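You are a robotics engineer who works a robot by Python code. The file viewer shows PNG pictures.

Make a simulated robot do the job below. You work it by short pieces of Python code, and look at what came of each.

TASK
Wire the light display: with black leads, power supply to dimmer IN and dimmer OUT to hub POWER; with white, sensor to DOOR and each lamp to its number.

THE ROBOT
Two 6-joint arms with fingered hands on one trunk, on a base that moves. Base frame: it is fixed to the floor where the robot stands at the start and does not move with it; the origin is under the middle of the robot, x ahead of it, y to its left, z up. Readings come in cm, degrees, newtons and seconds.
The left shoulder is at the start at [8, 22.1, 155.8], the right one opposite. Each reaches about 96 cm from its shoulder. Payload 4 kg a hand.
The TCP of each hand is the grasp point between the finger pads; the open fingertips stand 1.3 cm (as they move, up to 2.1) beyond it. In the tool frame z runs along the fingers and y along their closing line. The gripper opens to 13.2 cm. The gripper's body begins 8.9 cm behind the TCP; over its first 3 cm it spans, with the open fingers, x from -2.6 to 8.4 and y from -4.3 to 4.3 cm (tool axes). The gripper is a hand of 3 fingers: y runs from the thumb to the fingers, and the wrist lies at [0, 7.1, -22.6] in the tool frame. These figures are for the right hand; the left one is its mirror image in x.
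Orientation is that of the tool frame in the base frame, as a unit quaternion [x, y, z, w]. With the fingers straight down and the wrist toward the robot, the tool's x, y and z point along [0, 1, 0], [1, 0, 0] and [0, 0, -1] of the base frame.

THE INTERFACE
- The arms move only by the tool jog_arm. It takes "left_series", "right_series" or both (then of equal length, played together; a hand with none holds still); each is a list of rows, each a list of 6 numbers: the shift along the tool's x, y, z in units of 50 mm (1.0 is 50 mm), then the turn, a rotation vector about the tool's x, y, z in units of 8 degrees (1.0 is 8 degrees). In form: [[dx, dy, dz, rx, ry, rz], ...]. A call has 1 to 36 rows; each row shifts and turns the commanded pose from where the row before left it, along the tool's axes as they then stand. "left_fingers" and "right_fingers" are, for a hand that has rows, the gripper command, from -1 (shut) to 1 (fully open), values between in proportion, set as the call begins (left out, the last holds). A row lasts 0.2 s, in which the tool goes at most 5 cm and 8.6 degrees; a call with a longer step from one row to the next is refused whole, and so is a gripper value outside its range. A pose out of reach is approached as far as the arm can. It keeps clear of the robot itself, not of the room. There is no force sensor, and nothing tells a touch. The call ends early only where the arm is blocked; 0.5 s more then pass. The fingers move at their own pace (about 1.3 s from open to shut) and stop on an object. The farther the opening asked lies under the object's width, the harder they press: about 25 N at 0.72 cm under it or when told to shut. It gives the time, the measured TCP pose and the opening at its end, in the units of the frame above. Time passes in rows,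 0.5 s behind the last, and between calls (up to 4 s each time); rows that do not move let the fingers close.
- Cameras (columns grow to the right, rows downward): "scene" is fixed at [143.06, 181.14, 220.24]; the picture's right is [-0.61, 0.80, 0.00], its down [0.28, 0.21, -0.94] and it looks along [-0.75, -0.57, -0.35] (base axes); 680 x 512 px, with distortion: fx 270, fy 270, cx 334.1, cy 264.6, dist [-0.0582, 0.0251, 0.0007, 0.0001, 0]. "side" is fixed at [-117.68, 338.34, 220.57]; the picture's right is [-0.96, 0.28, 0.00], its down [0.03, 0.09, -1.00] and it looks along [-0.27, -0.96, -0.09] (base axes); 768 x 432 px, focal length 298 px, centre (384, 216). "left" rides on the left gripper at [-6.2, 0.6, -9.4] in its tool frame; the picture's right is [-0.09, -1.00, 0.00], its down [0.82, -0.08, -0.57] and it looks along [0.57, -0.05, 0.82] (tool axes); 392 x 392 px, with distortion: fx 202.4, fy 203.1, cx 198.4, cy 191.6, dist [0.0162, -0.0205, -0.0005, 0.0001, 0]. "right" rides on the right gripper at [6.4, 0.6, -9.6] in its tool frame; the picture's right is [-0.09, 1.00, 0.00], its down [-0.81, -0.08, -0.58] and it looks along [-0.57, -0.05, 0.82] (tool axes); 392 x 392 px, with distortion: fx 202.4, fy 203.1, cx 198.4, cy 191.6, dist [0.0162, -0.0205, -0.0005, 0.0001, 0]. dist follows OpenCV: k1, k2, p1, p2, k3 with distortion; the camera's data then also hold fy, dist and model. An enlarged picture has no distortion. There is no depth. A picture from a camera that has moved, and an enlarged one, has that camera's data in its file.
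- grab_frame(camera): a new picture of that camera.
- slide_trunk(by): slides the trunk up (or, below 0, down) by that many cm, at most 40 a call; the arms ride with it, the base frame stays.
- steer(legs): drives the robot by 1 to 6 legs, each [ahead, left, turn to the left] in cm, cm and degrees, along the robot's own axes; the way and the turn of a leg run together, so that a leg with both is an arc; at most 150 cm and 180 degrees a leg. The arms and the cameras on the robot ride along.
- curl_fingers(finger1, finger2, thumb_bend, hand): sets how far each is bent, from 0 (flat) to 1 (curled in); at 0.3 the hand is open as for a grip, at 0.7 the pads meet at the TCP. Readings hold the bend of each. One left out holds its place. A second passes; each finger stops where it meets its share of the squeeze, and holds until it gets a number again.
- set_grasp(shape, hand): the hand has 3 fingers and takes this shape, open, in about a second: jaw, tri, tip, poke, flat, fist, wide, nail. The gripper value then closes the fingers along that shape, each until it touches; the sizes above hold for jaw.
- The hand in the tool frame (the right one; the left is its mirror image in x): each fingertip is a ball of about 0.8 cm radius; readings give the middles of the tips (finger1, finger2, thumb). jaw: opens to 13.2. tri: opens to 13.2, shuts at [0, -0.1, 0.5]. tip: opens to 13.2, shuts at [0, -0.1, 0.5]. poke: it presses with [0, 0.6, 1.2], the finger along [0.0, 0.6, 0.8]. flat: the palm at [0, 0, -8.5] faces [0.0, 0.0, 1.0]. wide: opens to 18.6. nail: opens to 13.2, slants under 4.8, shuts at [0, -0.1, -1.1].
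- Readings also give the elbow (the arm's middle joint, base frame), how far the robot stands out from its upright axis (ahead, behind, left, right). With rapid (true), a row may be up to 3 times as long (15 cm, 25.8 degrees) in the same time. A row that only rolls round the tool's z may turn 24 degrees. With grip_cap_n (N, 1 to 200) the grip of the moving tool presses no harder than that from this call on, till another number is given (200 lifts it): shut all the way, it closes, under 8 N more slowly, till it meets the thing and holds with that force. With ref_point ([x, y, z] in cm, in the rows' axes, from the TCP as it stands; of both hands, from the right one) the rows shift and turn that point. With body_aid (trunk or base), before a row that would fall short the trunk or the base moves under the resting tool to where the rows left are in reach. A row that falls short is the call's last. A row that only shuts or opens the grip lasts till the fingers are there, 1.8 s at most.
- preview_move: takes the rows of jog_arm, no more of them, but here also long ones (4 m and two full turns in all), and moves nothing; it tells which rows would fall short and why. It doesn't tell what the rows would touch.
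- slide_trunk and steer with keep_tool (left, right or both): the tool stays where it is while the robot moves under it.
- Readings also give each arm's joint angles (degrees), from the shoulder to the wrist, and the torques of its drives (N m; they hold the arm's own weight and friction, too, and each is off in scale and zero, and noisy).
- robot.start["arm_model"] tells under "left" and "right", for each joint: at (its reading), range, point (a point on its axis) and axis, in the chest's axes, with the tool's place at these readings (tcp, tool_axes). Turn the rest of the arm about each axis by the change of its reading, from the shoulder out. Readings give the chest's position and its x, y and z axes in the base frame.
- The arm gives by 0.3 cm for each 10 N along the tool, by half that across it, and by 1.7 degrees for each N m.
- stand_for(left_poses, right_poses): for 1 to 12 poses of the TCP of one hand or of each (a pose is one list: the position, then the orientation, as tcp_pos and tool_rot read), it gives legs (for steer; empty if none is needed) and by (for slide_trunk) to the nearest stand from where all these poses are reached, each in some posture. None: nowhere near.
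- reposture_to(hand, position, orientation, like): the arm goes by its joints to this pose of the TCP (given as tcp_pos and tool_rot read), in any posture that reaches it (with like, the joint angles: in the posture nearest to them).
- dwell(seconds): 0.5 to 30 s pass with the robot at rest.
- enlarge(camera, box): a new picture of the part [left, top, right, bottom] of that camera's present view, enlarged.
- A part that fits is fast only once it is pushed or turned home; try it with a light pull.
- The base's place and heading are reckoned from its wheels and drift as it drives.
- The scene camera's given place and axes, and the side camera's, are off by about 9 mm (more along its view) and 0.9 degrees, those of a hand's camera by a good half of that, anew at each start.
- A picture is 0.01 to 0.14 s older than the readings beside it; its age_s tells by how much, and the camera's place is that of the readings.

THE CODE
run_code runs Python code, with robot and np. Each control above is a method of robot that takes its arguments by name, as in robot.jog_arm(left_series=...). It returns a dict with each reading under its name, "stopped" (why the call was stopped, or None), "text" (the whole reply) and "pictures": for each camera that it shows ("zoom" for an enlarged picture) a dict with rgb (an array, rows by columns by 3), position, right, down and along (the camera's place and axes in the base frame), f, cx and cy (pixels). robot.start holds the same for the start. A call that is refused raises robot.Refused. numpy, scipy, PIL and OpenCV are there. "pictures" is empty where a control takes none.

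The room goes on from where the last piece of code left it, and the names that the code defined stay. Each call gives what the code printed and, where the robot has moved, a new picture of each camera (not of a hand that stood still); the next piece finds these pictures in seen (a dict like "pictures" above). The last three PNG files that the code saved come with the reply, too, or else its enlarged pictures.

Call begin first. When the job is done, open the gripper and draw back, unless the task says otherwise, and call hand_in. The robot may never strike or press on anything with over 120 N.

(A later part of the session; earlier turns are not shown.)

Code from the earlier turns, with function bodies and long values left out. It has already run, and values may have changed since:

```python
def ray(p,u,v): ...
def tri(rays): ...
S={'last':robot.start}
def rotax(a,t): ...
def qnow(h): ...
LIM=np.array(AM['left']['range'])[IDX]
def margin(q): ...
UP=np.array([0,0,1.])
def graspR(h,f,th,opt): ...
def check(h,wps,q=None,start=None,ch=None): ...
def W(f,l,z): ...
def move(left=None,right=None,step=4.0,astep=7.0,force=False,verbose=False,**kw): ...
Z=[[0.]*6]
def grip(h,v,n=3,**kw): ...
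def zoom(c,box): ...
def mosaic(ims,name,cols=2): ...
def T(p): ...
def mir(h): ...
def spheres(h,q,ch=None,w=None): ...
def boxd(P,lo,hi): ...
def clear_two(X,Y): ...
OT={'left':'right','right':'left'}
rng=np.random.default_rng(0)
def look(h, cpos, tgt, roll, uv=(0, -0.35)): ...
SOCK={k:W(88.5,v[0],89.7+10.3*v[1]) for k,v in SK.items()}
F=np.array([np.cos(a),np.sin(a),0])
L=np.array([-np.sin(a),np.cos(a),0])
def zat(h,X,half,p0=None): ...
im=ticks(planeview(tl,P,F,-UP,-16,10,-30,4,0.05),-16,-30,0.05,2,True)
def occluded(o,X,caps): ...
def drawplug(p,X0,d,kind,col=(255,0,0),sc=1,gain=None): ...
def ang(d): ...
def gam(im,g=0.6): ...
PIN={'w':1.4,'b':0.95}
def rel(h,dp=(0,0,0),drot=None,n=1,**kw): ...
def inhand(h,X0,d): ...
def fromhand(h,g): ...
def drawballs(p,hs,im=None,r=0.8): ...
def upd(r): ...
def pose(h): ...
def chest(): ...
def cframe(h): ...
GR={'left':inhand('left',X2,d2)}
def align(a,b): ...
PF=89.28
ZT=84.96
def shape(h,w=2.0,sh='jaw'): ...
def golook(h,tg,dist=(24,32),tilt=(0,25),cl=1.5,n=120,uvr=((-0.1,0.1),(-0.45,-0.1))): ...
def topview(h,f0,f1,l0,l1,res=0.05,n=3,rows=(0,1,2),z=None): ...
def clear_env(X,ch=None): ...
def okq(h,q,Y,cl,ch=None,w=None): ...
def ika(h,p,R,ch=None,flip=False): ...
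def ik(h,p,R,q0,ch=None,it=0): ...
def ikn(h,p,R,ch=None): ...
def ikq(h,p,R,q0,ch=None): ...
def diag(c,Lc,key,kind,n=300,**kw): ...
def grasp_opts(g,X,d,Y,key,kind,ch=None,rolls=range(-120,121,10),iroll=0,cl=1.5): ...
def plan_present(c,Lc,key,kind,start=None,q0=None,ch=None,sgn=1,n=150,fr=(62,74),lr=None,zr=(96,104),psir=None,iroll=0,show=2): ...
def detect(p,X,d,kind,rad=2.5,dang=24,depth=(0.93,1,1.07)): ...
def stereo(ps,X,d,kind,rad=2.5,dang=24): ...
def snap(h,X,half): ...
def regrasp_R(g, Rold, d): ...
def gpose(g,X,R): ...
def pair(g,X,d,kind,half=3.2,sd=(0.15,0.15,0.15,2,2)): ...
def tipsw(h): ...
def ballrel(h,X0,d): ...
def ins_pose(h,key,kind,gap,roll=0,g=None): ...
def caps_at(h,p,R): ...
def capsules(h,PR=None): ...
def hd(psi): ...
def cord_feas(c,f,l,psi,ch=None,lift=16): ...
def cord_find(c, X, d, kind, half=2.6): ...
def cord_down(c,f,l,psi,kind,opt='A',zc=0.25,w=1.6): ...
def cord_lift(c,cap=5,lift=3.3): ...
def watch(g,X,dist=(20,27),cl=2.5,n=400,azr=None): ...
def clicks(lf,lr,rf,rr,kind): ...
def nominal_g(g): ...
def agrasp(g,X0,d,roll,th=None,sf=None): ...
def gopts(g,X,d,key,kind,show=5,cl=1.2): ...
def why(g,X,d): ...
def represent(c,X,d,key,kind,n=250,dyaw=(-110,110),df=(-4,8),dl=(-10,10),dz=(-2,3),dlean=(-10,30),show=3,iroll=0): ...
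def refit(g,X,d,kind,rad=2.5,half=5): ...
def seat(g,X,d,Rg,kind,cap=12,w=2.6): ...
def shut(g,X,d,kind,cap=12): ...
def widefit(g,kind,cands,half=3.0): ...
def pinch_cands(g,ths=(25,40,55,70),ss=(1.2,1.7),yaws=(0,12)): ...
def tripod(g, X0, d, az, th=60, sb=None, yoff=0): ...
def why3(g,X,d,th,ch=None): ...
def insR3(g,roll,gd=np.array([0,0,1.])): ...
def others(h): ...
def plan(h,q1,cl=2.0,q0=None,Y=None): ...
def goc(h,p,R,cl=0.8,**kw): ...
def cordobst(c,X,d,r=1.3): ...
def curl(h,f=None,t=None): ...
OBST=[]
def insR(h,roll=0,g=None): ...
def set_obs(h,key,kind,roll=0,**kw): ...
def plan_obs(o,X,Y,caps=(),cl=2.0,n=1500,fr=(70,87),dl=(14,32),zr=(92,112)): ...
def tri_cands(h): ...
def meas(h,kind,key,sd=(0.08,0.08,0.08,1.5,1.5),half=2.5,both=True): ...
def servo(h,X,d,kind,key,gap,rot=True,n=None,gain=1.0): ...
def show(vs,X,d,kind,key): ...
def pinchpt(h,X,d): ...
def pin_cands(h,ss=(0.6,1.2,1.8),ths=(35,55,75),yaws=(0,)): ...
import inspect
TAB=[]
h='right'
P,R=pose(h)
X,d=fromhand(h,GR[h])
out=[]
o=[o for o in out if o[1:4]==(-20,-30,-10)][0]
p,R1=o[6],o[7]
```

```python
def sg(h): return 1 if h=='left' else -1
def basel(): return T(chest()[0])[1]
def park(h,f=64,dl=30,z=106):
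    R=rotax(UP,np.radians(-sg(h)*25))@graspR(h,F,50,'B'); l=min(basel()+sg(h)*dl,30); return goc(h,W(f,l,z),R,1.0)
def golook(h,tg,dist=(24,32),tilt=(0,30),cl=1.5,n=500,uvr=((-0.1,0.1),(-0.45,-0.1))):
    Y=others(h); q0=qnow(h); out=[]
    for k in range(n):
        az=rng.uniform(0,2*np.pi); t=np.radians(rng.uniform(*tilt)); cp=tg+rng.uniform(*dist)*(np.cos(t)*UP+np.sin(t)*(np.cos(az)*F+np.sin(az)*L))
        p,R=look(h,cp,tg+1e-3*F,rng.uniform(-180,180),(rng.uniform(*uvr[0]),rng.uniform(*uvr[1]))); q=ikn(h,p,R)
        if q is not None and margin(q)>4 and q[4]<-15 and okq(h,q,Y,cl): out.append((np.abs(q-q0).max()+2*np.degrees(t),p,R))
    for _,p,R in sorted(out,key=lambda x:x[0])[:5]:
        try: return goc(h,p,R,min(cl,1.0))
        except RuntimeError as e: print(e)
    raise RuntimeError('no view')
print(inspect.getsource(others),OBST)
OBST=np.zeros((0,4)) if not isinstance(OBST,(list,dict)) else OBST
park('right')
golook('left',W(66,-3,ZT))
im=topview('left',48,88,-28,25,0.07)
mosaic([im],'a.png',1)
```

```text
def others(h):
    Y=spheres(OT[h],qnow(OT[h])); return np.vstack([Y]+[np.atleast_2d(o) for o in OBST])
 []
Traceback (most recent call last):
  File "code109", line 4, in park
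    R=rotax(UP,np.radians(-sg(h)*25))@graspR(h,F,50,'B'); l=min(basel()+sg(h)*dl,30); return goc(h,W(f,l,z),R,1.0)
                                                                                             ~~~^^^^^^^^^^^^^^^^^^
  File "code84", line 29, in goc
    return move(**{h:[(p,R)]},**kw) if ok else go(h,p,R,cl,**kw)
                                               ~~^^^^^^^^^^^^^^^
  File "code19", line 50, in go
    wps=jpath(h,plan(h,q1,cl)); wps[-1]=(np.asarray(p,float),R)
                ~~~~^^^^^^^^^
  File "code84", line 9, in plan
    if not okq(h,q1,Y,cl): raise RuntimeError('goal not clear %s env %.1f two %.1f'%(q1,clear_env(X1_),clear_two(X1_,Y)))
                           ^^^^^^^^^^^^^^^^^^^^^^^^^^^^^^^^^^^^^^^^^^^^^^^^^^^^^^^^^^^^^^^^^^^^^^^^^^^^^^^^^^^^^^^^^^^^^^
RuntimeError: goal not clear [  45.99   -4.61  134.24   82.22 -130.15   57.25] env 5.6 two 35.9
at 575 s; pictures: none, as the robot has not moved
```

```python
def park(h,f=(64,76),dl=(24,38),z=(100,108),n=200):
    Y=others(h); q0=qnow(h); out=[]
    for k in range(n):
        R=rotax(UP,np.radians(-sg(h)*rng.uniform(-10,70)))@graspR(h,F,rng.uniform(20,70),'B'); R=rotax(R[:,2],np.radians(rng.uniform(-90,90)))@R
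        p=W(rng.uniform(*f),basel()+sg(h)*rng.uniform(*dl),rng.uniform(*z)); q=ikn(h,p,R)
        if q is not None and margin(q)>10 and q[4]<-20 and okq(h,q,Y,3.0,None,13.2): out.append((np.abs(q-q0).max(),p,R))
    for _,p,R in sorted(out,key=lambda x:x[0])[:5]:
        try: return goc(h,p,R,1.0)
        except RuntimeError as e: print(e)
    raise RuntimeError('no park')
park('right')
golook('left',W(66,-3,ZT))
im=topview('left',48,88,-28,25,0.07)
mosaic([im],'a.png',1)
```

```text
at 582 s; pictures: scene, right, left, side, a.png
```

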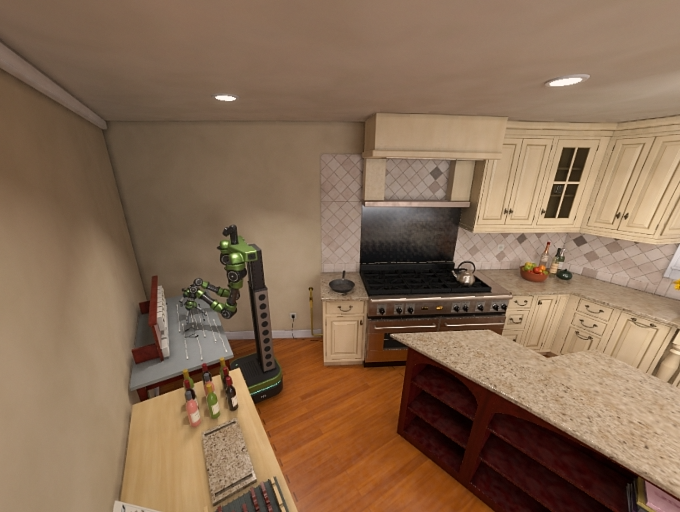

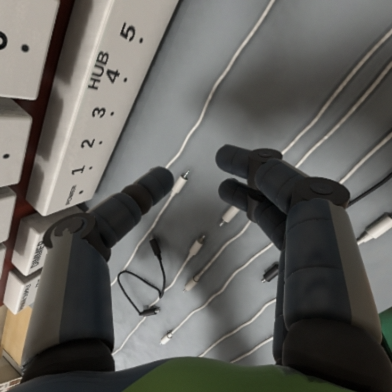

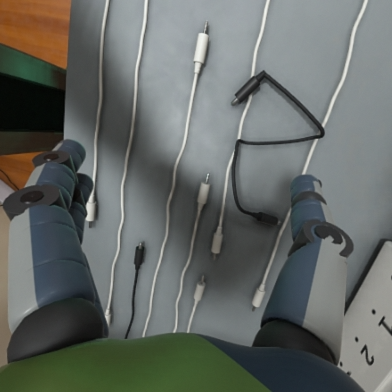

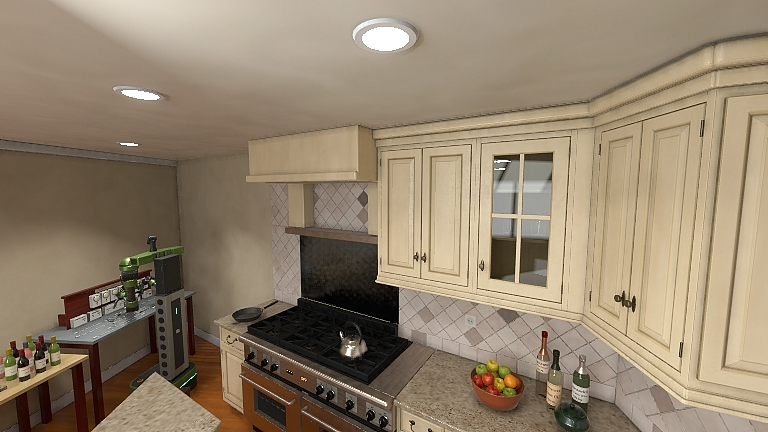

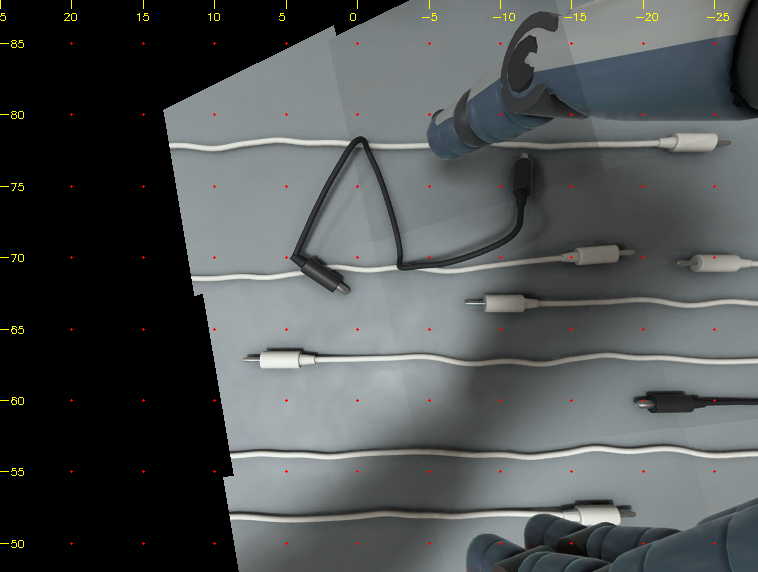

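```python
zl=zat('left',W(73,-4,ZT+1),10); zr=zat('right',W(73,-4,ZT+1),10)
print(T(zl['position']),T(zr['position']))
mosaic([gam(zl['rgb'],0.7),gam(zr['rgb'],0.7)],'a.png')
```

```text
[ 67.11  -2.96 110.43] [ 71.86 -36.36 111.46]
at 582 s; pictures: a.png
```

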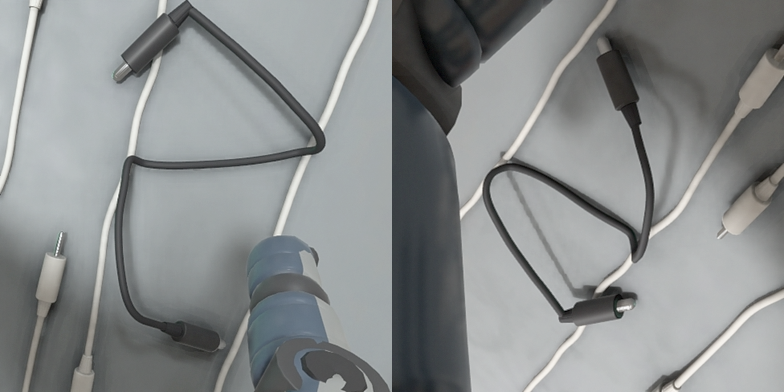

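```python
def t2(a,b,ps=None):
    ps=ps or (zl,zr); X,e=tri([ray(ps[0],*a),ray(ps[1],b[0]-392,b[1])]); return X,e
for nm,a,b in (('A front',(215,344),(608,54)),('A rear',(182,333),(626,104)),('A boot',(161,326),(634,124)),('mid',(121,260),(649,200)),('kink',(131,160),(636,259)),('apex',(321,148),(495,172)),('B boot',(188,5),(562,317)),('B rear',(170,23),(580,315)),('B front',(130,64),(617,306))):
    X,e=t2(a,b); print(nm,T(X)-[0,0,ZT],e.round(2))
```

```text
A front [ 76.53 -11.61   0.65] [0.11 0.11]
A rear [ 74.29 -11.08   1.72] [0.09 0.09]
A boot [ 73.22 -10.87   2.03] [0.1 0.1]
mid [70.35 -7.9   2.03] [0.22 0.22]
kink [69.22 -3.01  1.13] [0.13 0.13]
apex [77.85 -0.44  1.09] [0.15 0.15]
B boot [69.98  4.22  1.31] [0.02 0.02]
B rear [69.36  3.4   1.09] [0.05 0.05]
B front [68.11  1.41  0.62] [0.01 0.01]
at 582 s; pictures: none, as the robot has not moved
```

```python
def unit(v): v=np.asarray(v,float); return v/np.linalg.norm(v)
def ptool(h):
    m=mir(h)[0]; u=unit([0.486*m,0.873,0.053]); e1=np.array([0.874*m,-0.486,0]); e1=unit(e1-u*(e1@u)); return e1,u,np.cross(e1,u)*m,np.array([0.625*m,0,0.465])
def pinchpose(g,X,d,a,th,s=1.9):
    e1,u,e3,PC=ptool(g); a=unit(a-d*(a@d)); t=np.radians(th); e1w=np.cos(t)*d-np.sin(t)*a; e3w=np.sin(t)*d+np.cos(t)*a; uw=np.cross(e3w,e1w)*mir(g)[0]
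    R=np.stack([e1w,uw,e3w],1)@np.stack([e1,u,e3],1).T; return X-s*d-R@PC,R
def fy(h,y1=None,y2=None,yt=None):
    kw={}
    if y1 is not None: kw['finger1']=float(0.7-(y1-0.79)/16.7)
    if y2 is not None: kw['finger2']=float(0.7-(y2-0.79)/16.7)
    if yt is not None: kw['thumb_bend']=float(0.7-(yt-0.87)/17)
    r=upd(robot.curl_fingers(hand=h,**kw)); return np.array(r[h+'_fingertips'])
def setcap(h,c): return upd(robot.jog_arm(**{h+'_series':Z*1},grip_cap_n=c))
Xa=t2((215,344),(608,54))[0]; Xb=t2((161,326),(634,124))[0]; d=unit(Xa-Xb)
X,d,vs=refit('right',Xa,d,'b',rad=1.0,half=4)
g='right'
for th in (35,40,45):
  for ro in (0,10,20):
    a=rotax(d,np.radians(ro*sg(g)))@(-UP); p,R=pinchpose(g,X,d,a,th); q=ikn(g,p,R)
    tp=np.array([[1.22,1.9,0.55],[-1.2,2.8,0.55],[0,-1.9,0.42]])
    print(th,ro,(tp@R.T+p)[:,2]-ZT,q.round(0),ang(R[:,2]))
mosaic([drawplug(z,X,d,'b') for z in vs],'a.png')
```

```text
stereo det [0.74, 0.59] miss [0.02 0.02] fit [ 76.48 -11.46  85.53] [-11.56 -24.21] 0.68 vs pred [-0.04  0.15 -0.08]
35 0 [1.3  0.8  1.37] [-24.   0. 108.  11. -65. 149.] [-27.38 -78.79]
35 10 [1.61 1.07 1.05] [-27.   3. 105.   5. -71. 147.] [-56.32 -73.99]
35 20 [1.92 1.38 0.74] [-31.   6. 101.  -1. -77. 144.] [-68.49 -66.84]
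40 0 [1.26 0.55 1.4 ] [-26.  -2. 109.   8. -60. 149.] [-22.59 -73.93]
40 10 [1.57 0.82 1.09] [-29.   1. 107.   2. -66. 146.] [-44.99 -70.38]
40 20 [1.88 1.14 0.78] [-32.   3. 104.  -3. -72. 143.] [-57.81 -64.46]
45 0 [1.23 0.3  1.43] [-28.  -5. 110.   4. -54. 150.] [-20.06 -69.  ]
45 10 [1.54 0.58 1.12] [-30.  -2. 108.  -1. -61. 146.] [-37.29 -66.26]
45 20 [1.85 0.9  0.81] [-33.   1. 105.  -5. -67. 142.] [-49.08 -61.43]
at 582 s; pictures: a.png
```

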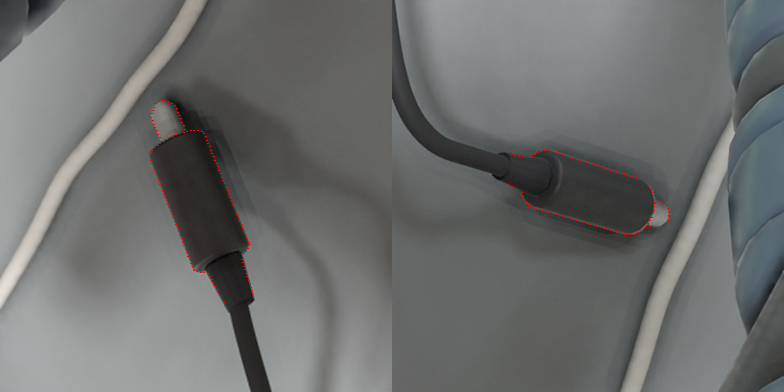

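```python
def observe(o,X,qs,caps,dist=(18,28),el=(8,45),az=None,cl=2.0,n=1200,pts=None,c0=None):
    g=OT[o]; Y=np.vstack([others(o)]+[spheres(g,q) for q in qs]); q0=qnow(o); out=[]; az=az or sorted((sg(o)*50,sg(o)*130)); pts=np.array([X]) if pts is None else pts
    for k in range(n):
        e=np.radians(rng.uniform(*el)); D=rng.uniform(*dist); cp=X+D*(np.cos(e)*hd(rng.uniform(*az))+np.sin(e)*UP)
        p,R=look(o,cp,X,rng.uniform(-180,180),(rng.uniform(-0.2,0.2),rng.uniform(-0.5,-0.1))); q=ikn(o,p,R)
        if q is None or margin(q)<5 or q[4]>-15 or not okq(o,q,Y,cl,None,13.2): continue
        oc=occluded(cp,pts,list(caps)).mean() if len(caps) else 0
        out.append((oc*40+D*0.5+np.abs(q-q0).max()*0.08,p,R,oc))
    for _,p,R,oc in sorted(out,key=lambda x:x[0])[:6]:
        try: return goc(o,p,R,1.0)
        except RuntimeError as e: print(e)
    raise RuntimeError('no view')
g='right'; A=rotax(d,np.radians(-10))@(-UP); p,R=pinchpose(g,X,d,A,35,2.0); X0,d0=X.copy(),d.copy()
shape('left',13.2)
observe('left',X-1.3*d,[ikn(g,p,R),ikn(g,p+8*UP,R)],[],el=(15,35),az=(60,110))
print(fy(g,1.9,2.8,1.9))
goc(g,p-4*R[:,2],R,0.5)
X,d,vs=refit(g,X0,d0,'b',rad=0.8,half=3.5)
mosaic([drawballs(z,[g],drawplug(z,X,d,'b')) for z in vs],'a.png')
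```

```text
[[ 1.13  2.02  0.43]
 [-1.18  2.93  0.47]
 [ 0.06 -1.97  0.43]]
stereo det [0.6, 0.75] miss [0.03 0.03] fit [ 76.49 -11.44  85.54] [-11.74 -24.48] 0.65 vs pred [0.01 0.02 0.  ]
at 588 s; pictures: scene, right, left, side, a.png
```

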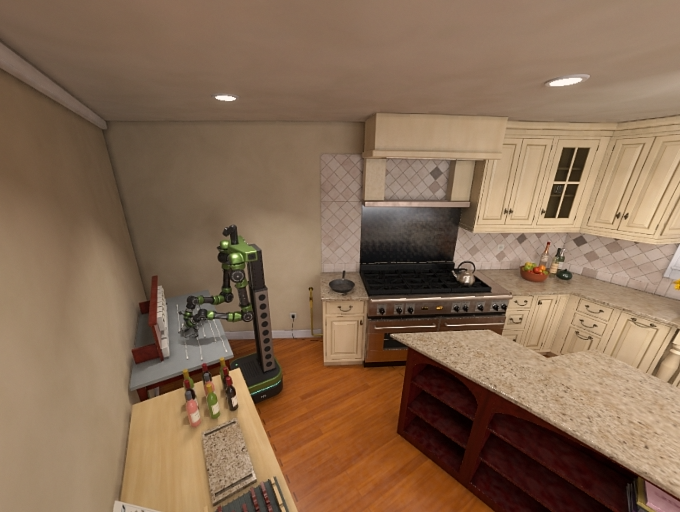

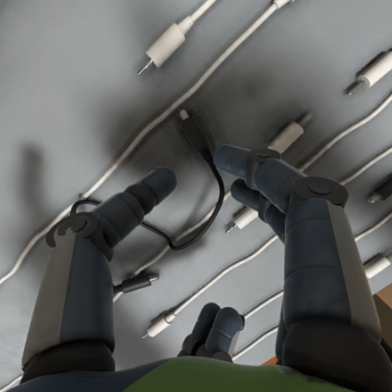

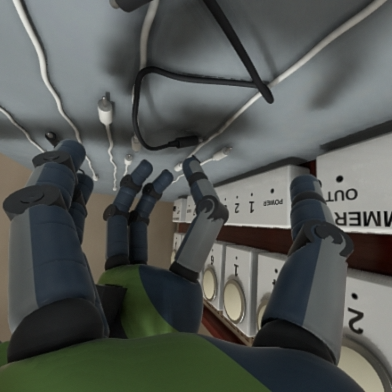

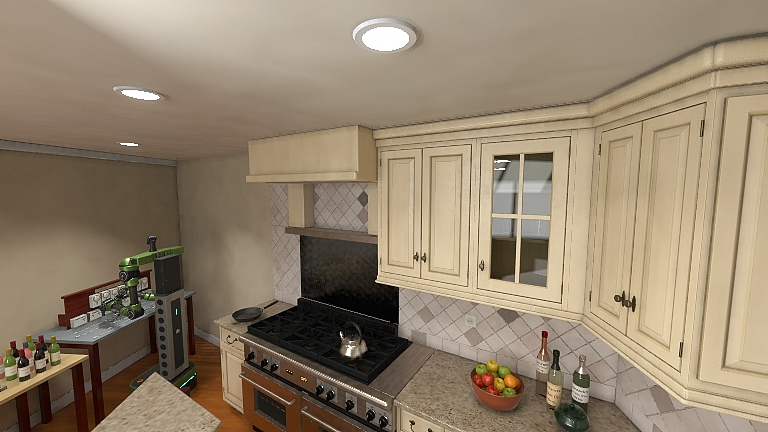

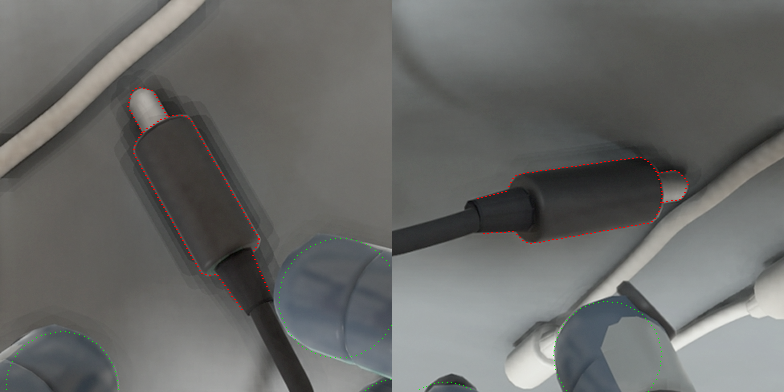

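```python
def pinfo(g,X,d):
    tw=tipsw(g); b1,bt=tw[0],tw[2]; u=unit(b1-bt); w=unit(np.cross(u,d)); e1,_,e3,_=ptool(g); R=pose(g)[1]; w*=np.sign(w@(R@e3))
    ss=[(X-b)@d for b in tw]; rr=[np.linalg.norm(b-X+s*d) for b,s in zip(tw,ss)]; dt=R.T@d
    print('s',np.round(ss,2),'r',np.round(rr,2),'out %.2f'%((X-(b1+bt)/2)@w),'theta %.0f'%np.degrees(np.arctan2(dt@e3,dt@e1)),'skew %.0f'%np.degrees(np.arcsin(u@d)),'gap %.2f'%np.linalg.norm(b1-bt))
    return (ss[0]+ss[2])/2
p,R=pinchpose(g,X,d,A,35,2.0)
move(right=[(p-1.5*R[:,2],R),(p,R)],step=1.0)
X,d,vs=refit(g,X,d,'b',rad=0.5,half=3.5); pinfo(g,X,d)
ims=[drawballs(z,[g],drawplug(z,X,d,'b')) for z in vs]
print(fy(g,1.4,None,1.4))
print(fy(g,0.8,None,0.85))
GR[g]=inhand(g,X,d)
X,d,vs=meas(g,'b','IN'); pinfo(g,X,d)
mosaic(ims+[drawballs(z,[g],drawplug(z,X,d,'b')) for z in vs],'a.png')
```

```text
stereo det [0.63, 0.38] miss [0.02 0.02] fit [ 76.38 -11.4   85.53] [-11.45 -25.64] 0.61 vs pred [-0.1   0.04 -0.  ]
s [4.57 2.63 1.76] r [2.55 2.15 2.05] out -0.77 theta 36 skew -33 gap 5.16
[[ 1.22  1.34  0.51]
 [-1.18  2.93  0.47]
 [ 0.05 -1.56  0.33]]
[[ 1.23  1.13  0.67]
 [-1.18  2.93  0.47]
 [-0.05 -1.05  0.39]]
tip [-12.   -14.06  -4.53] ang [ -6.9 -12.4] s 0.53 lm [0, 11] slip [-0.03  0.07  0.29] t 592.2
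s [5.   2.15 2.14] r [1.59 1.41 1.42] out 0.20 theta 23 skew -44 gap 4.14
at 592 s; pictures: scene, right, side, a.png
```

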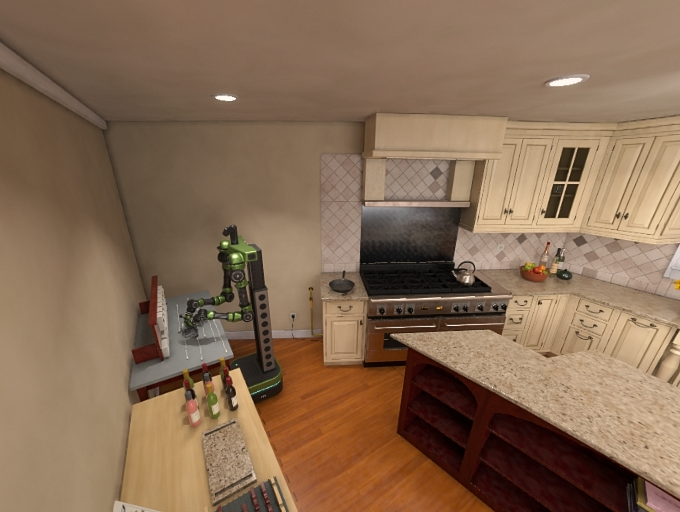

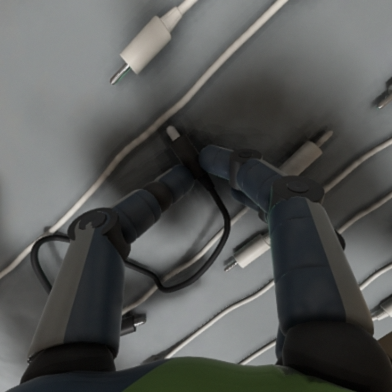

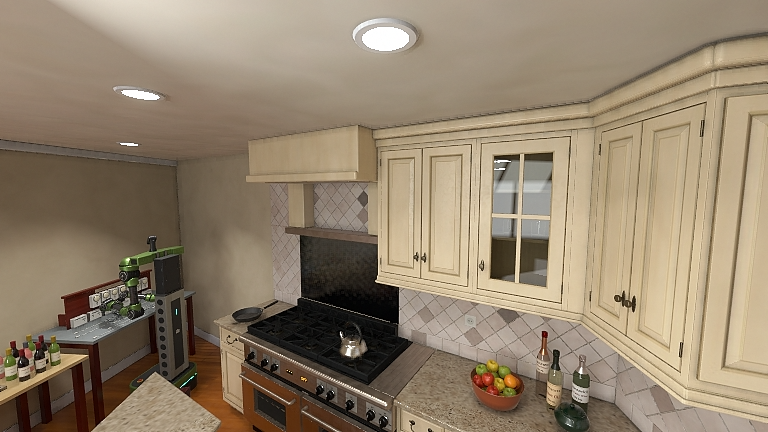

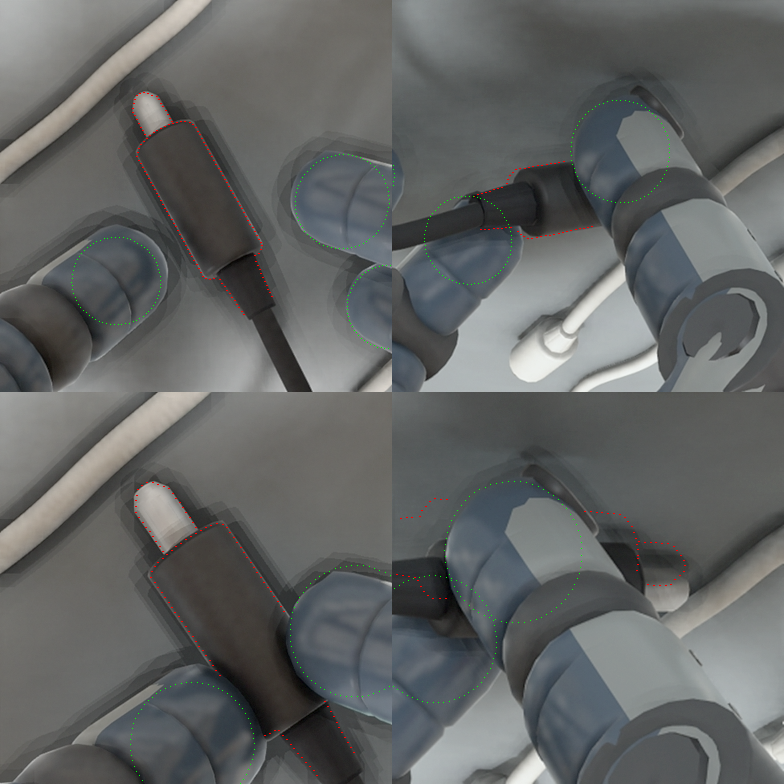

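```python
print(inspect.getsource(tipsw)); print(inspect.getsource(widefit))
def pinfo(g,X,d):
    tw=tipsw(g); b1,bt=tw[1],tw[2]; u=unit(b1-bt); w=unit(np.cross(u,d)); e1,_,e3,_=ptool(g); R=pose(g)[1]; w*=np.sign(w@(R@(e3-e1)))
    ss=[(X-b)@d for b in tw]; rr=[np.linalg.norm(b-X+s*d) for b,s in zip(tw,ss)]; dt=R.T@d
    print('s',np.round(ss,2),'r',np.round(rr,2),'out %.2f'%((X-(b1+bt)/2)@w),'theta %.0f'%np.degrees(np.arctan2(dt@e3,dt@e1)),'skew %.0f'%np.degrees(np.arcsin(u@d)),'gap %.2f'%np.linalg.norm(b1-bt))
    return (ss[1]+ss[2])/2
def pcands(g,ths=(20,35,50,65,80),ss=(1.4,2.0,2.6),sk=(0,)):
    tw=tipsw(g); u=unit(tw[1]-tw[2]); C=(tw[1]+tw[2])/2; R=pose(g)[1]; e1=R@ptool(g)[0]; e1=unit(e1-u*(e1@u)); e3=np.cross(e1,u)*mir(g)[0]; out=[]
    for th in ths:
        for k in sk:
            d=unit(np.cos(np.radians(th))*e1+np.sin(np.radians(th))*e3+np.tan(np.radians(k))*u); out+=[(C+s*d,d) for s in ss]
    return out
rel(g,3*UP,n=4); print(S['last']['right_fingertips'])
res=widefit(g,'b',pcands(g))
print(type(res),len(res))
```

```text
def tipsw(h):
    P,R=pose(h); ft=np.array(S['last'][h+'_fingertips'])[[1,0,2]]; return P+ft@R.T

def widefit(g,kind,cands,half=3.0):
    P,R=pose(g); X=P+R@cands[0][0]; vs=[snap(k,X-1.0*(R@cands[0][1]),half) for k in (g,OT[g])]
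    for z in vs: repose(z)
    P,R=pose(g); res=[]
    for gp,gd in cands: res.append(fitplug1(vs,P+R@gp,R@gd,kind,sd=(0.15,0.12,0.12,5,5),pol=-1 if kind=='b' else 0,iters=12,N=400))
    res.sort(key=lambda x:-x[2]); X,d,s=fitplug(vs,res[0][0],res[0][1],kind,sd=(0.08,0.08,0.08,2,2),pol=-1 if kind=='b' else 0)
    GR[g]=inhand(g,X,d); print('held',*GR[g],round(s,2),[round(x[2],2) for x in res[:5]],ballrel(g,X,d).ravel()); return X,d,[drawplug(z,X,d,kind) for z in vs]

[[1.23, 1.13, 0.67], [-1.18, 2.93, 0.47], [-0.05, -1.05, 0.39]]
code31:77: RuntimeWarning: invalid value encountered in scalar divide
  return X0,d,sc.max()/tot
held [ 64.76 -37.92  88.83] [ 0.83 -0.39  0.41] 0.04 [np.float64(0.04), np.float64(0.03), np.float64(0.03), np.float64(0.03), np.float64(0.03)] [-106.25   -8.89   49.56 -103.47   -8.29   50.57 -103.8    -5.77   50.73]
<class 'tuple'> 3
at 594 s; pictures: scene, right, side, 1063_zoom.png, 1065_zoom.png, 1066_zoom.png
```

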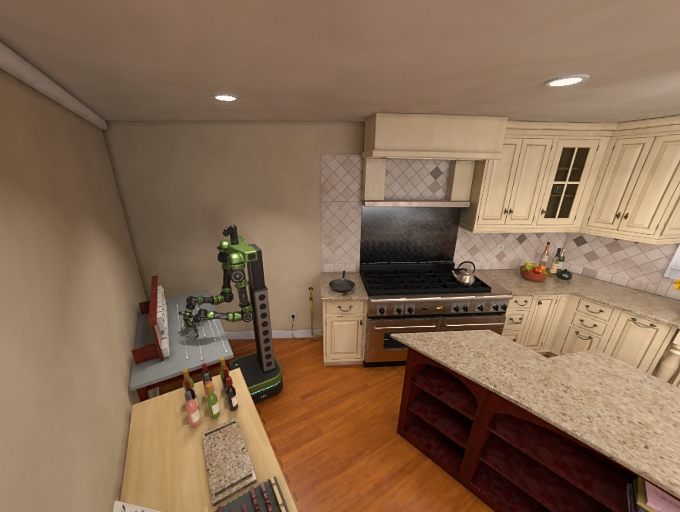

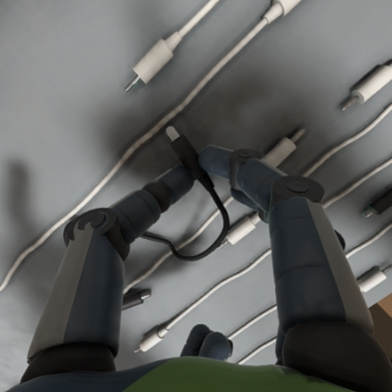

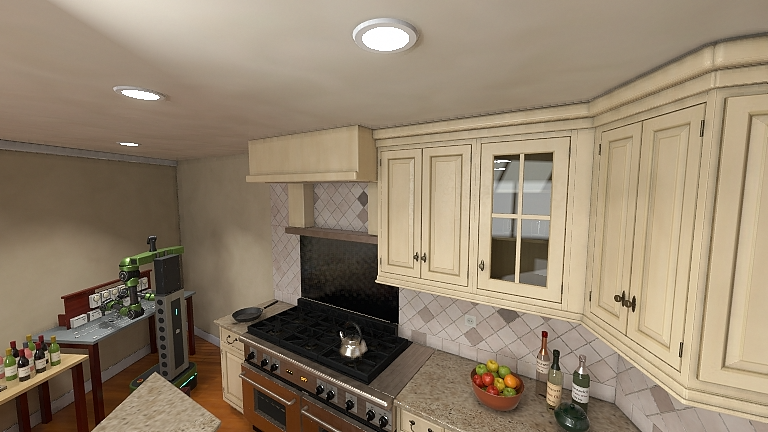

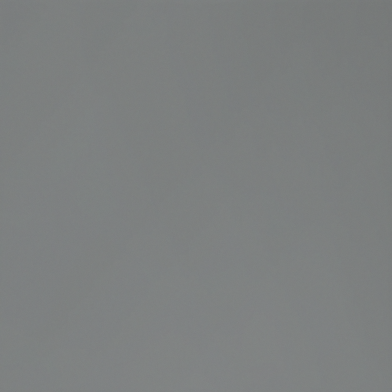

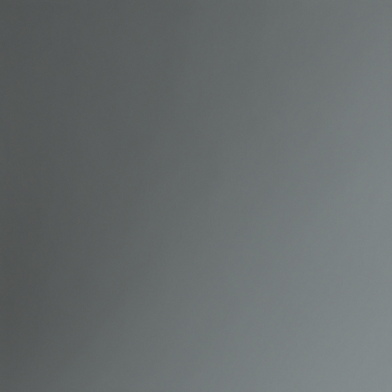

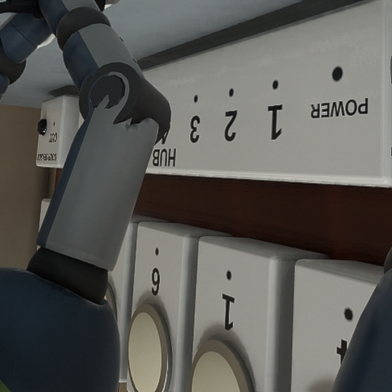

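```python
def pcands(g,ths=(35,20,50,65,80),ss=(2.0,1.4,2.6),sk=(0,)):
    ft=np.array(S['last'][g+'_fingertips']); u=unit(ft[0]-ft[2]); C=(ft[0]+ft[2])/2; e1=ptool(g)[0]; e1=unit(e1-u*(e1@u)); e3=np.cross(e1,u)*mir(g)[0]; out=[]
    for th in ths:
        for k in sk:
            d=unit(np.cos(np.radians(th))*e1+np.sin(np.radians(th))*e3+np.tan(np.radians(k))*u); out+=[(C+s*d,d) for s in ss]
    return out
X,d,ims=widefit(g,'b',pcands(g)); pinfo(g,X,d); print(ang(d))
mosaic(ims,'a.png')
```

```text
held [ 2.11 -0.99  1.64] [ 0.74 -0.51  0.43] 0.66 [np.float64(0.66), np.float64(0.66), np.float64(0.66), np.float64(0.66), np.float64(0.65)] [-4.96 -1.35 -1.06 -2.15 -1.24  0.05 -2.1   1.28  0.38]
s [4.96 2.15 2.1 ] r [1.71 1.24 1.34] out 0.21 theta 26 skew -1 gap 2.54
[ -6.25 -15.6 ]
at 594 s; pictures: a.png
```

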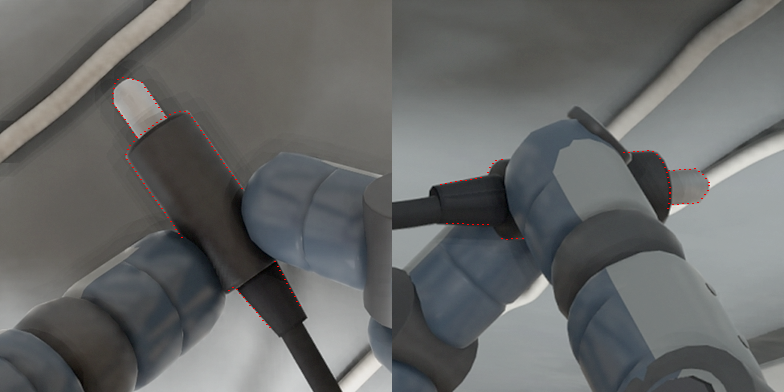

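```python
def ptool_now(g):
    ft=np.array(S['last'][g+'_fingertips']); u=unit(ft[0]-ft[2]); m=mir(g)[0]; e1=np.array([0.874*m,-0.486,0]); e1=unit(e1-u*(e1@u)); return e1,u,np.cross(e1,u)*m,(ft[0]+ft[2])/2
def inspose(g,key,kind,gap,phi=35,rho=0,s=2.0):
    # rho>0: the hand's back leans to the outer side (fingers' side goes down)
    a=rotax(F,np.radians(-rho*sg(g)))@(-UP); return pinchpose(g,SOCK[key]-(PIN[kind]+gap)*F,F,a,90-phi,s)
for phi in (30,40,50):
    for rho in (-20,-10,0,10,20):
        p,R=inspose(g,'IN','b',-0.95,phi,rho,2.1); q=ikn(g,p,R); print(phi,rho,q.round(0),round(margin(q)),round(clear_env(spheres(g,q)),1),round(T(R[:,1])[2],2))
```

```text
30 -20 [-42.  11.  78. -38. -21. 152.] 20 1.0 -0.08
30 -10 [-41.   9.  80. -39. -15. 161.] 11 1.0 -0.24
30 0 [-39.   8.  80. -49.  -9. 179.] -7 1.0 -0.4
30 10 [ -38.    7.   80. -103.   -5. -119.] 53 1.0 -0.54
30 20 [ -36.    6.   79. -158.   -9.  -56.] 6 1.0 -0.67
40 -20 [-42.  14.  80. -25. -33. 144.] 28 1.0 -0.02
40 -10 [-40.  12.  83. -19. -27. 146.] 26 1.0 -0.19
40 0 [-38.  10.  84. -11. -20. 146.] 26 1.0 -0.34
40 10 [-36.   8.  85.  -0. -13. 143.] 29 1.0 -0.49
40 20 [-34.   6.  85.  29.  -6. 122.] 50 1.0 -0.62
50 -20 [-41.  18.  79. -18. -44. 143.] 29 1.0 0.04
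50 -10 [-39.  15.  83. -10. -39. 143.] 29 1.0 -0.12
50 0 [-36.  13.  86.  -0. -33. 141.] 31 1.0 -0.28
50 10 [-33.  10.  87.  12. -26. 137.] 35 1.0 -0.42
50 20 [-31.   8.  87.  30. -20. 127.] 45 1.0 -0.56
at 594 s; pictures: none, as the robot has not moved
```

```python
def obs_ins(g,key,kind,phi,rho,s=2.0,**kw):
    o=OT[g]; ps=[inspose(g,key,kind,gp,ph,rho,s) for gp,ph in ((-PIN[kind],phi),(0,phi+12),(5,phi+12))]; qs=[ikn(g,*x) for x in ps]; qs=[q for q in qs if q is not None]
    Y=np.vstack([spheres(g,q) for q in qs]+[others(o)]); c=plan_obs(o,SOCK[key]-1.0*F,Y,caps_at(g,*inspose(g,key,kind,0.3,phi,rho,s)),**kw); print('obs',len(c),[x[4].round(0) for x in c[:2]])
    for x in c[:6]:
        try: return goc(o,x[1],x[2],1.0)
        except RuntimeError as e: print(e)
    raise RuntimeError('no observer')
obs_ins(g,'IN','b',38,-12,2.1)
p,R=inspose(g,'IN','b',3,52,-12,2.1); P0,R0=pose(g)
print(check(g,[(P0+2*UP,R0),(p+1*UP,R),(p,R)]))
move(right=[(P0+2*UP,R0),(p+1*UP,R),(p,R)],step=2.5)
print(S['last']['right_fingertips'])
X,d,ims=widefit(g,'b',[GR[g]]+pcands(g,ths=(0,15,30,45),ss=(2.1,))); pinfo(g,X,d); print(ang(d))
mosaic(ims,'a.png')
```

```text
obs 149 [array([80., 30., 98.]), array([74., 27., 93.])]
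{'margin': 23.8, 'jump': np.float64(7.3), 'err': 0, 'q5': np.float64(44.7), 'q': array([-41.9,  11.8,  89.5, -13.6, -44.7, 146. ])}
[[1.23, 1.13, 0.67], [-1.18, 2.93, 0.47], [0.02, -0.82, 0.35]]
held [ 2.05 -0.96  1.65] [ 0.72 -0.52  0.45] 0.68 [np.float64(0.68), np.float64(0.68), np.float64(0.68), np.float64(0.68), np.float64(0.68)] [-4.91 -1.25 -1.17 -2.13 -1.21  0.01 -2.13  1.08  0.37]
s [4.91 2.13 2.13] r [1.71 1.21 1.14] out 0.20 theta 27 skew -0 gap 2.32
[7.21 9.28]
at 599 s; pictures: scene, right, left, side, a.png
```

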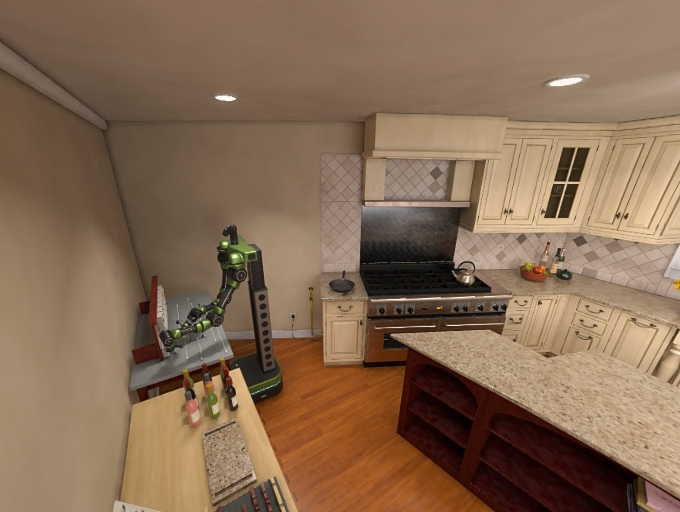

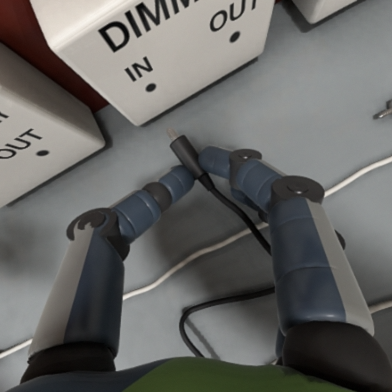

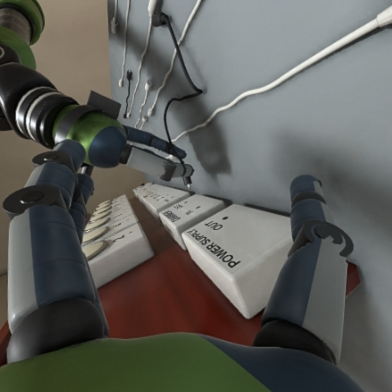

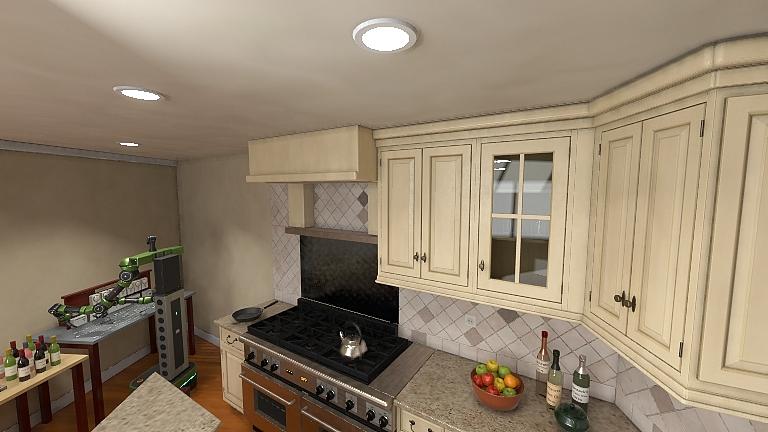

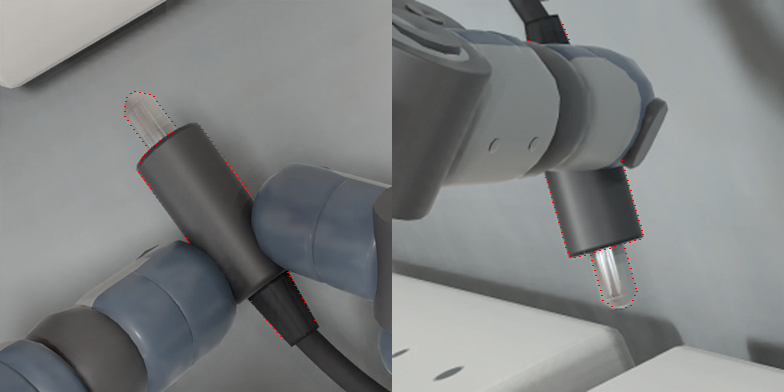

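```python
def insgr(g,key,kind,gap,rho=0,gr=None):
    gr=gr or GR[g]; e1,u,e3,PC=ptool(g); th=np.degrees(np.arctan2(gr[1]@e3,gr[1]@e1)); _,R=inspose(g,key,kind,0,90-th,rho); R=align(R@gr[1],F)@R
    return SOCK[key]-F*(PIN[kind]+gap)-R@gr[0],R
def clr(g,q,ch=None):
    Xs=spheres(g,q,ch); P=T(Xs[:,:3]); r=Xs[:,3]
    d=np.min([boxd(P,[47,-90,70],[130,40,ZT])-r, boxd(P,[PF,-69,70],[130,20,94.7])-r, boxd(P,[PF,-64,97],[130,1.5,110.5])-r,boxd(P,[PF-0.9,-63,103.2],[130,1,109.8])-r,boxd(P,[91.5,-73,70],[130,24,121])-r],0)
    return d[:14].min().round(1),d[14:].min().round(1)
for rho in (-40,-30,-20,-10,0,10,20):
    p,R=insgr(g,'IN','b',-0.95,rho); q=ikn(g,p,R); print(rho,q.round(0),clr(g,q),T(p+R@np.array([6.4,0.6,-9.6])))
mosaic([zoom('scene',[140,290,240,370])],'a.png',1)
```

```text
-40 [-46.  34.  57. -33. -61. 152.] (np.float64(0.7), np.float64(3.0)) [ 86.51   7.83 100.1 ]
-30 [-43.  29.  66. -26. -59. 151.] (np.float64(0.7), np.float64(3.0)) [ 86.51   5.92 100.87]
-20 [-41.  25.  74. -17. -56. 150.] (np.float64(0.7), np.float64(1.7)) [ 86.51   3.9  101.3 ]
-10 [-38.  22.  80.  -9. -52. 150.] (np.float64(0.7), np.float64(0.2)) [ 86.51   1.84 101.38]
0 [-35.  19.  84.   0. -47. 149.] (np.float64(0.7), np.float64(0.2)) [ 86.51  -0.2  101.09]
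10 [-32.  16.  87.  11. -42. 146.] (np.float64(0.8), np.float64(0.7)) [ 86.51  -2.16 100.45]
20 [-28.  13.  88.  25. -36. 141.] (np.float64(0.9), np.float64(0.8)) [86.51 -3.99 99.49]
at 599 s; pictures: a.png
```

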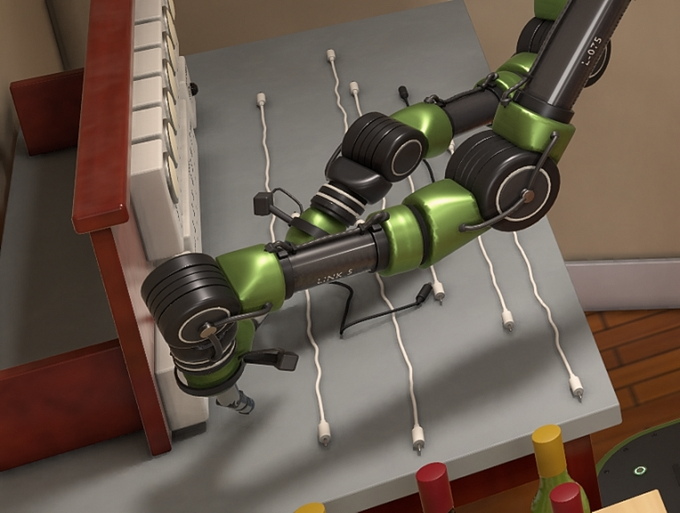

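```python
p,R=insgr(g,'IN','b',-0.95,-28); print(clear_two(spheres(g,ikn(g,p,R)),others(g)))
p,R=insgr(g,'IN','b',1.2,-28); move(right=[(p,R)],step=1.5,astep=5)
X,d,vs=meas(g,'b','IN')
servo(g,X,d,'b','IN',0.5); X,d,vs=meas(g,'b','IN')
servo(g,X,d,'b','IN',0.15); X,d,vs=meas(g,'b','IN'); pinfo(g,X,d)
mosaic(show(vs,X,d,'b','IN'),'a.png')
```

```text
2.8493795789543865
tip [-1.18 -0.13 -0.1 ] ang [0.6 0.9] s 0.62 lm [4, 9] slip [ 0.   -0.   -0.02] t 600.6
tip [-0.43 -0.01 -0.04] ang [-0.6 -1.8] s 0.63 lm [4, 8] slip [-0.03 -0.01  0.08] t 601.2
tip [-0.27 -0.05  0.04] ang [0.3 0.6] s 0.60 lm [4, 8] slip [ 0.02  0.   -0.04] t 601.9
s [4.92 2.15 2.13] r [1.67 1.2  1.16] out 0.22 theta 27 skew -1 gap 2.32
at 602 s; pictures: scene, right, side, a.png
```

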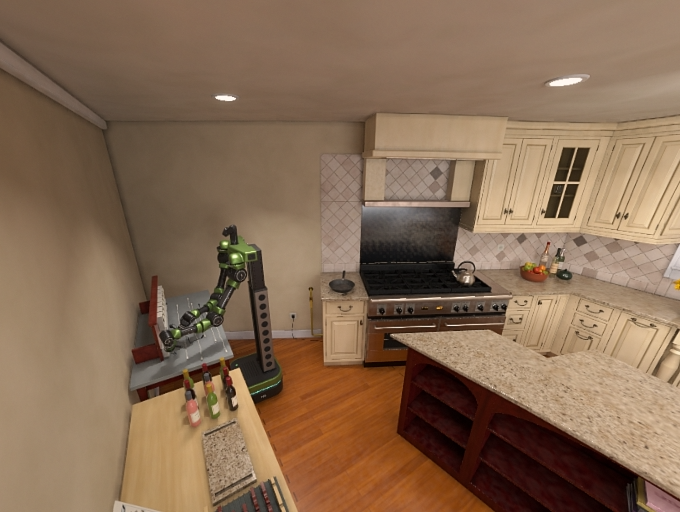

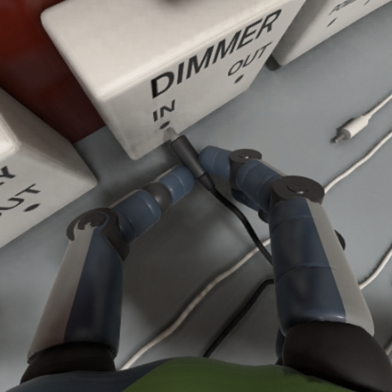

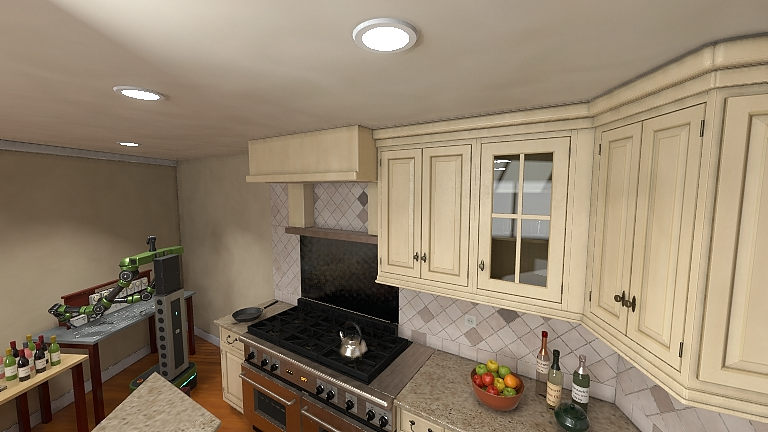

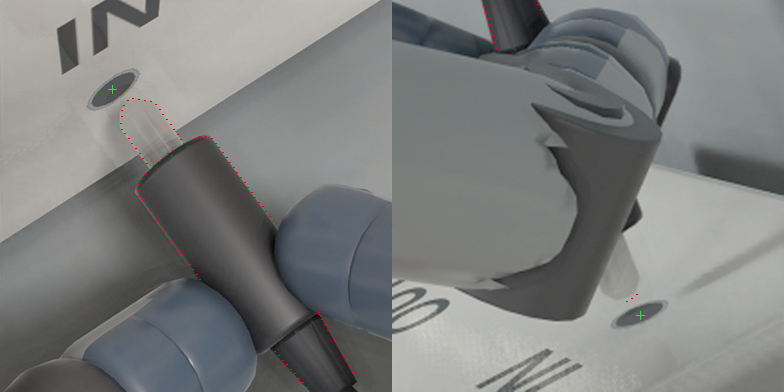

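```python
ims=[]
servo(g,X,d,'b','IN',-0.2,rot=False); X,d,vs=meas(g,'b','IN'); ims+=show(vs,X,d,'b','IN')
for k in range(2):
    rel(g,0.35*F,n=2); X,d,vs=meas(g,'b','IN'); pinfo(g,X,d); print(S['last']['right_joint torques'])
ims+=show(vs,X,d,'b','IN')
mosaic(ims,'a.png')
```

```text
tip [ 0.16 -0.06 -0.19] ang [-1.5 -2.4] s 0.65 lm [3, 6] slip [-0.08  0.06  0.12] t 602.7
tip [ 0.26 -0.09 -0.31] ang [-2.4 -5. ] s 0.65 lm [3, 6] slip [-0.07  0.03  0.1 ] t 603.4
s [4.77 2.13 2.12] r [1.8  1.19 1.19] out 0.28 theta 33 skew -0 gap 2.32
[2.92, 19.1, 0.22, 6.09, -0.77, 1.2, -0.46]
tip [ 0.4  -0.08 -0.22] ang [-0.7 -4.2] s 0.60 lm [2, 6] slip [-0.04  0.04 -0.07] t 604.1
s [4.75 2.21 2.09] r [1.66 1.16 1.26] out 0.27 theta 32 skew -3 gap 2.36
[3.71, 19.85, 0.04, 6.41, -1.1, 1.54, -0.62]
at 604 s; pictures: scene, right, side, a.png
```

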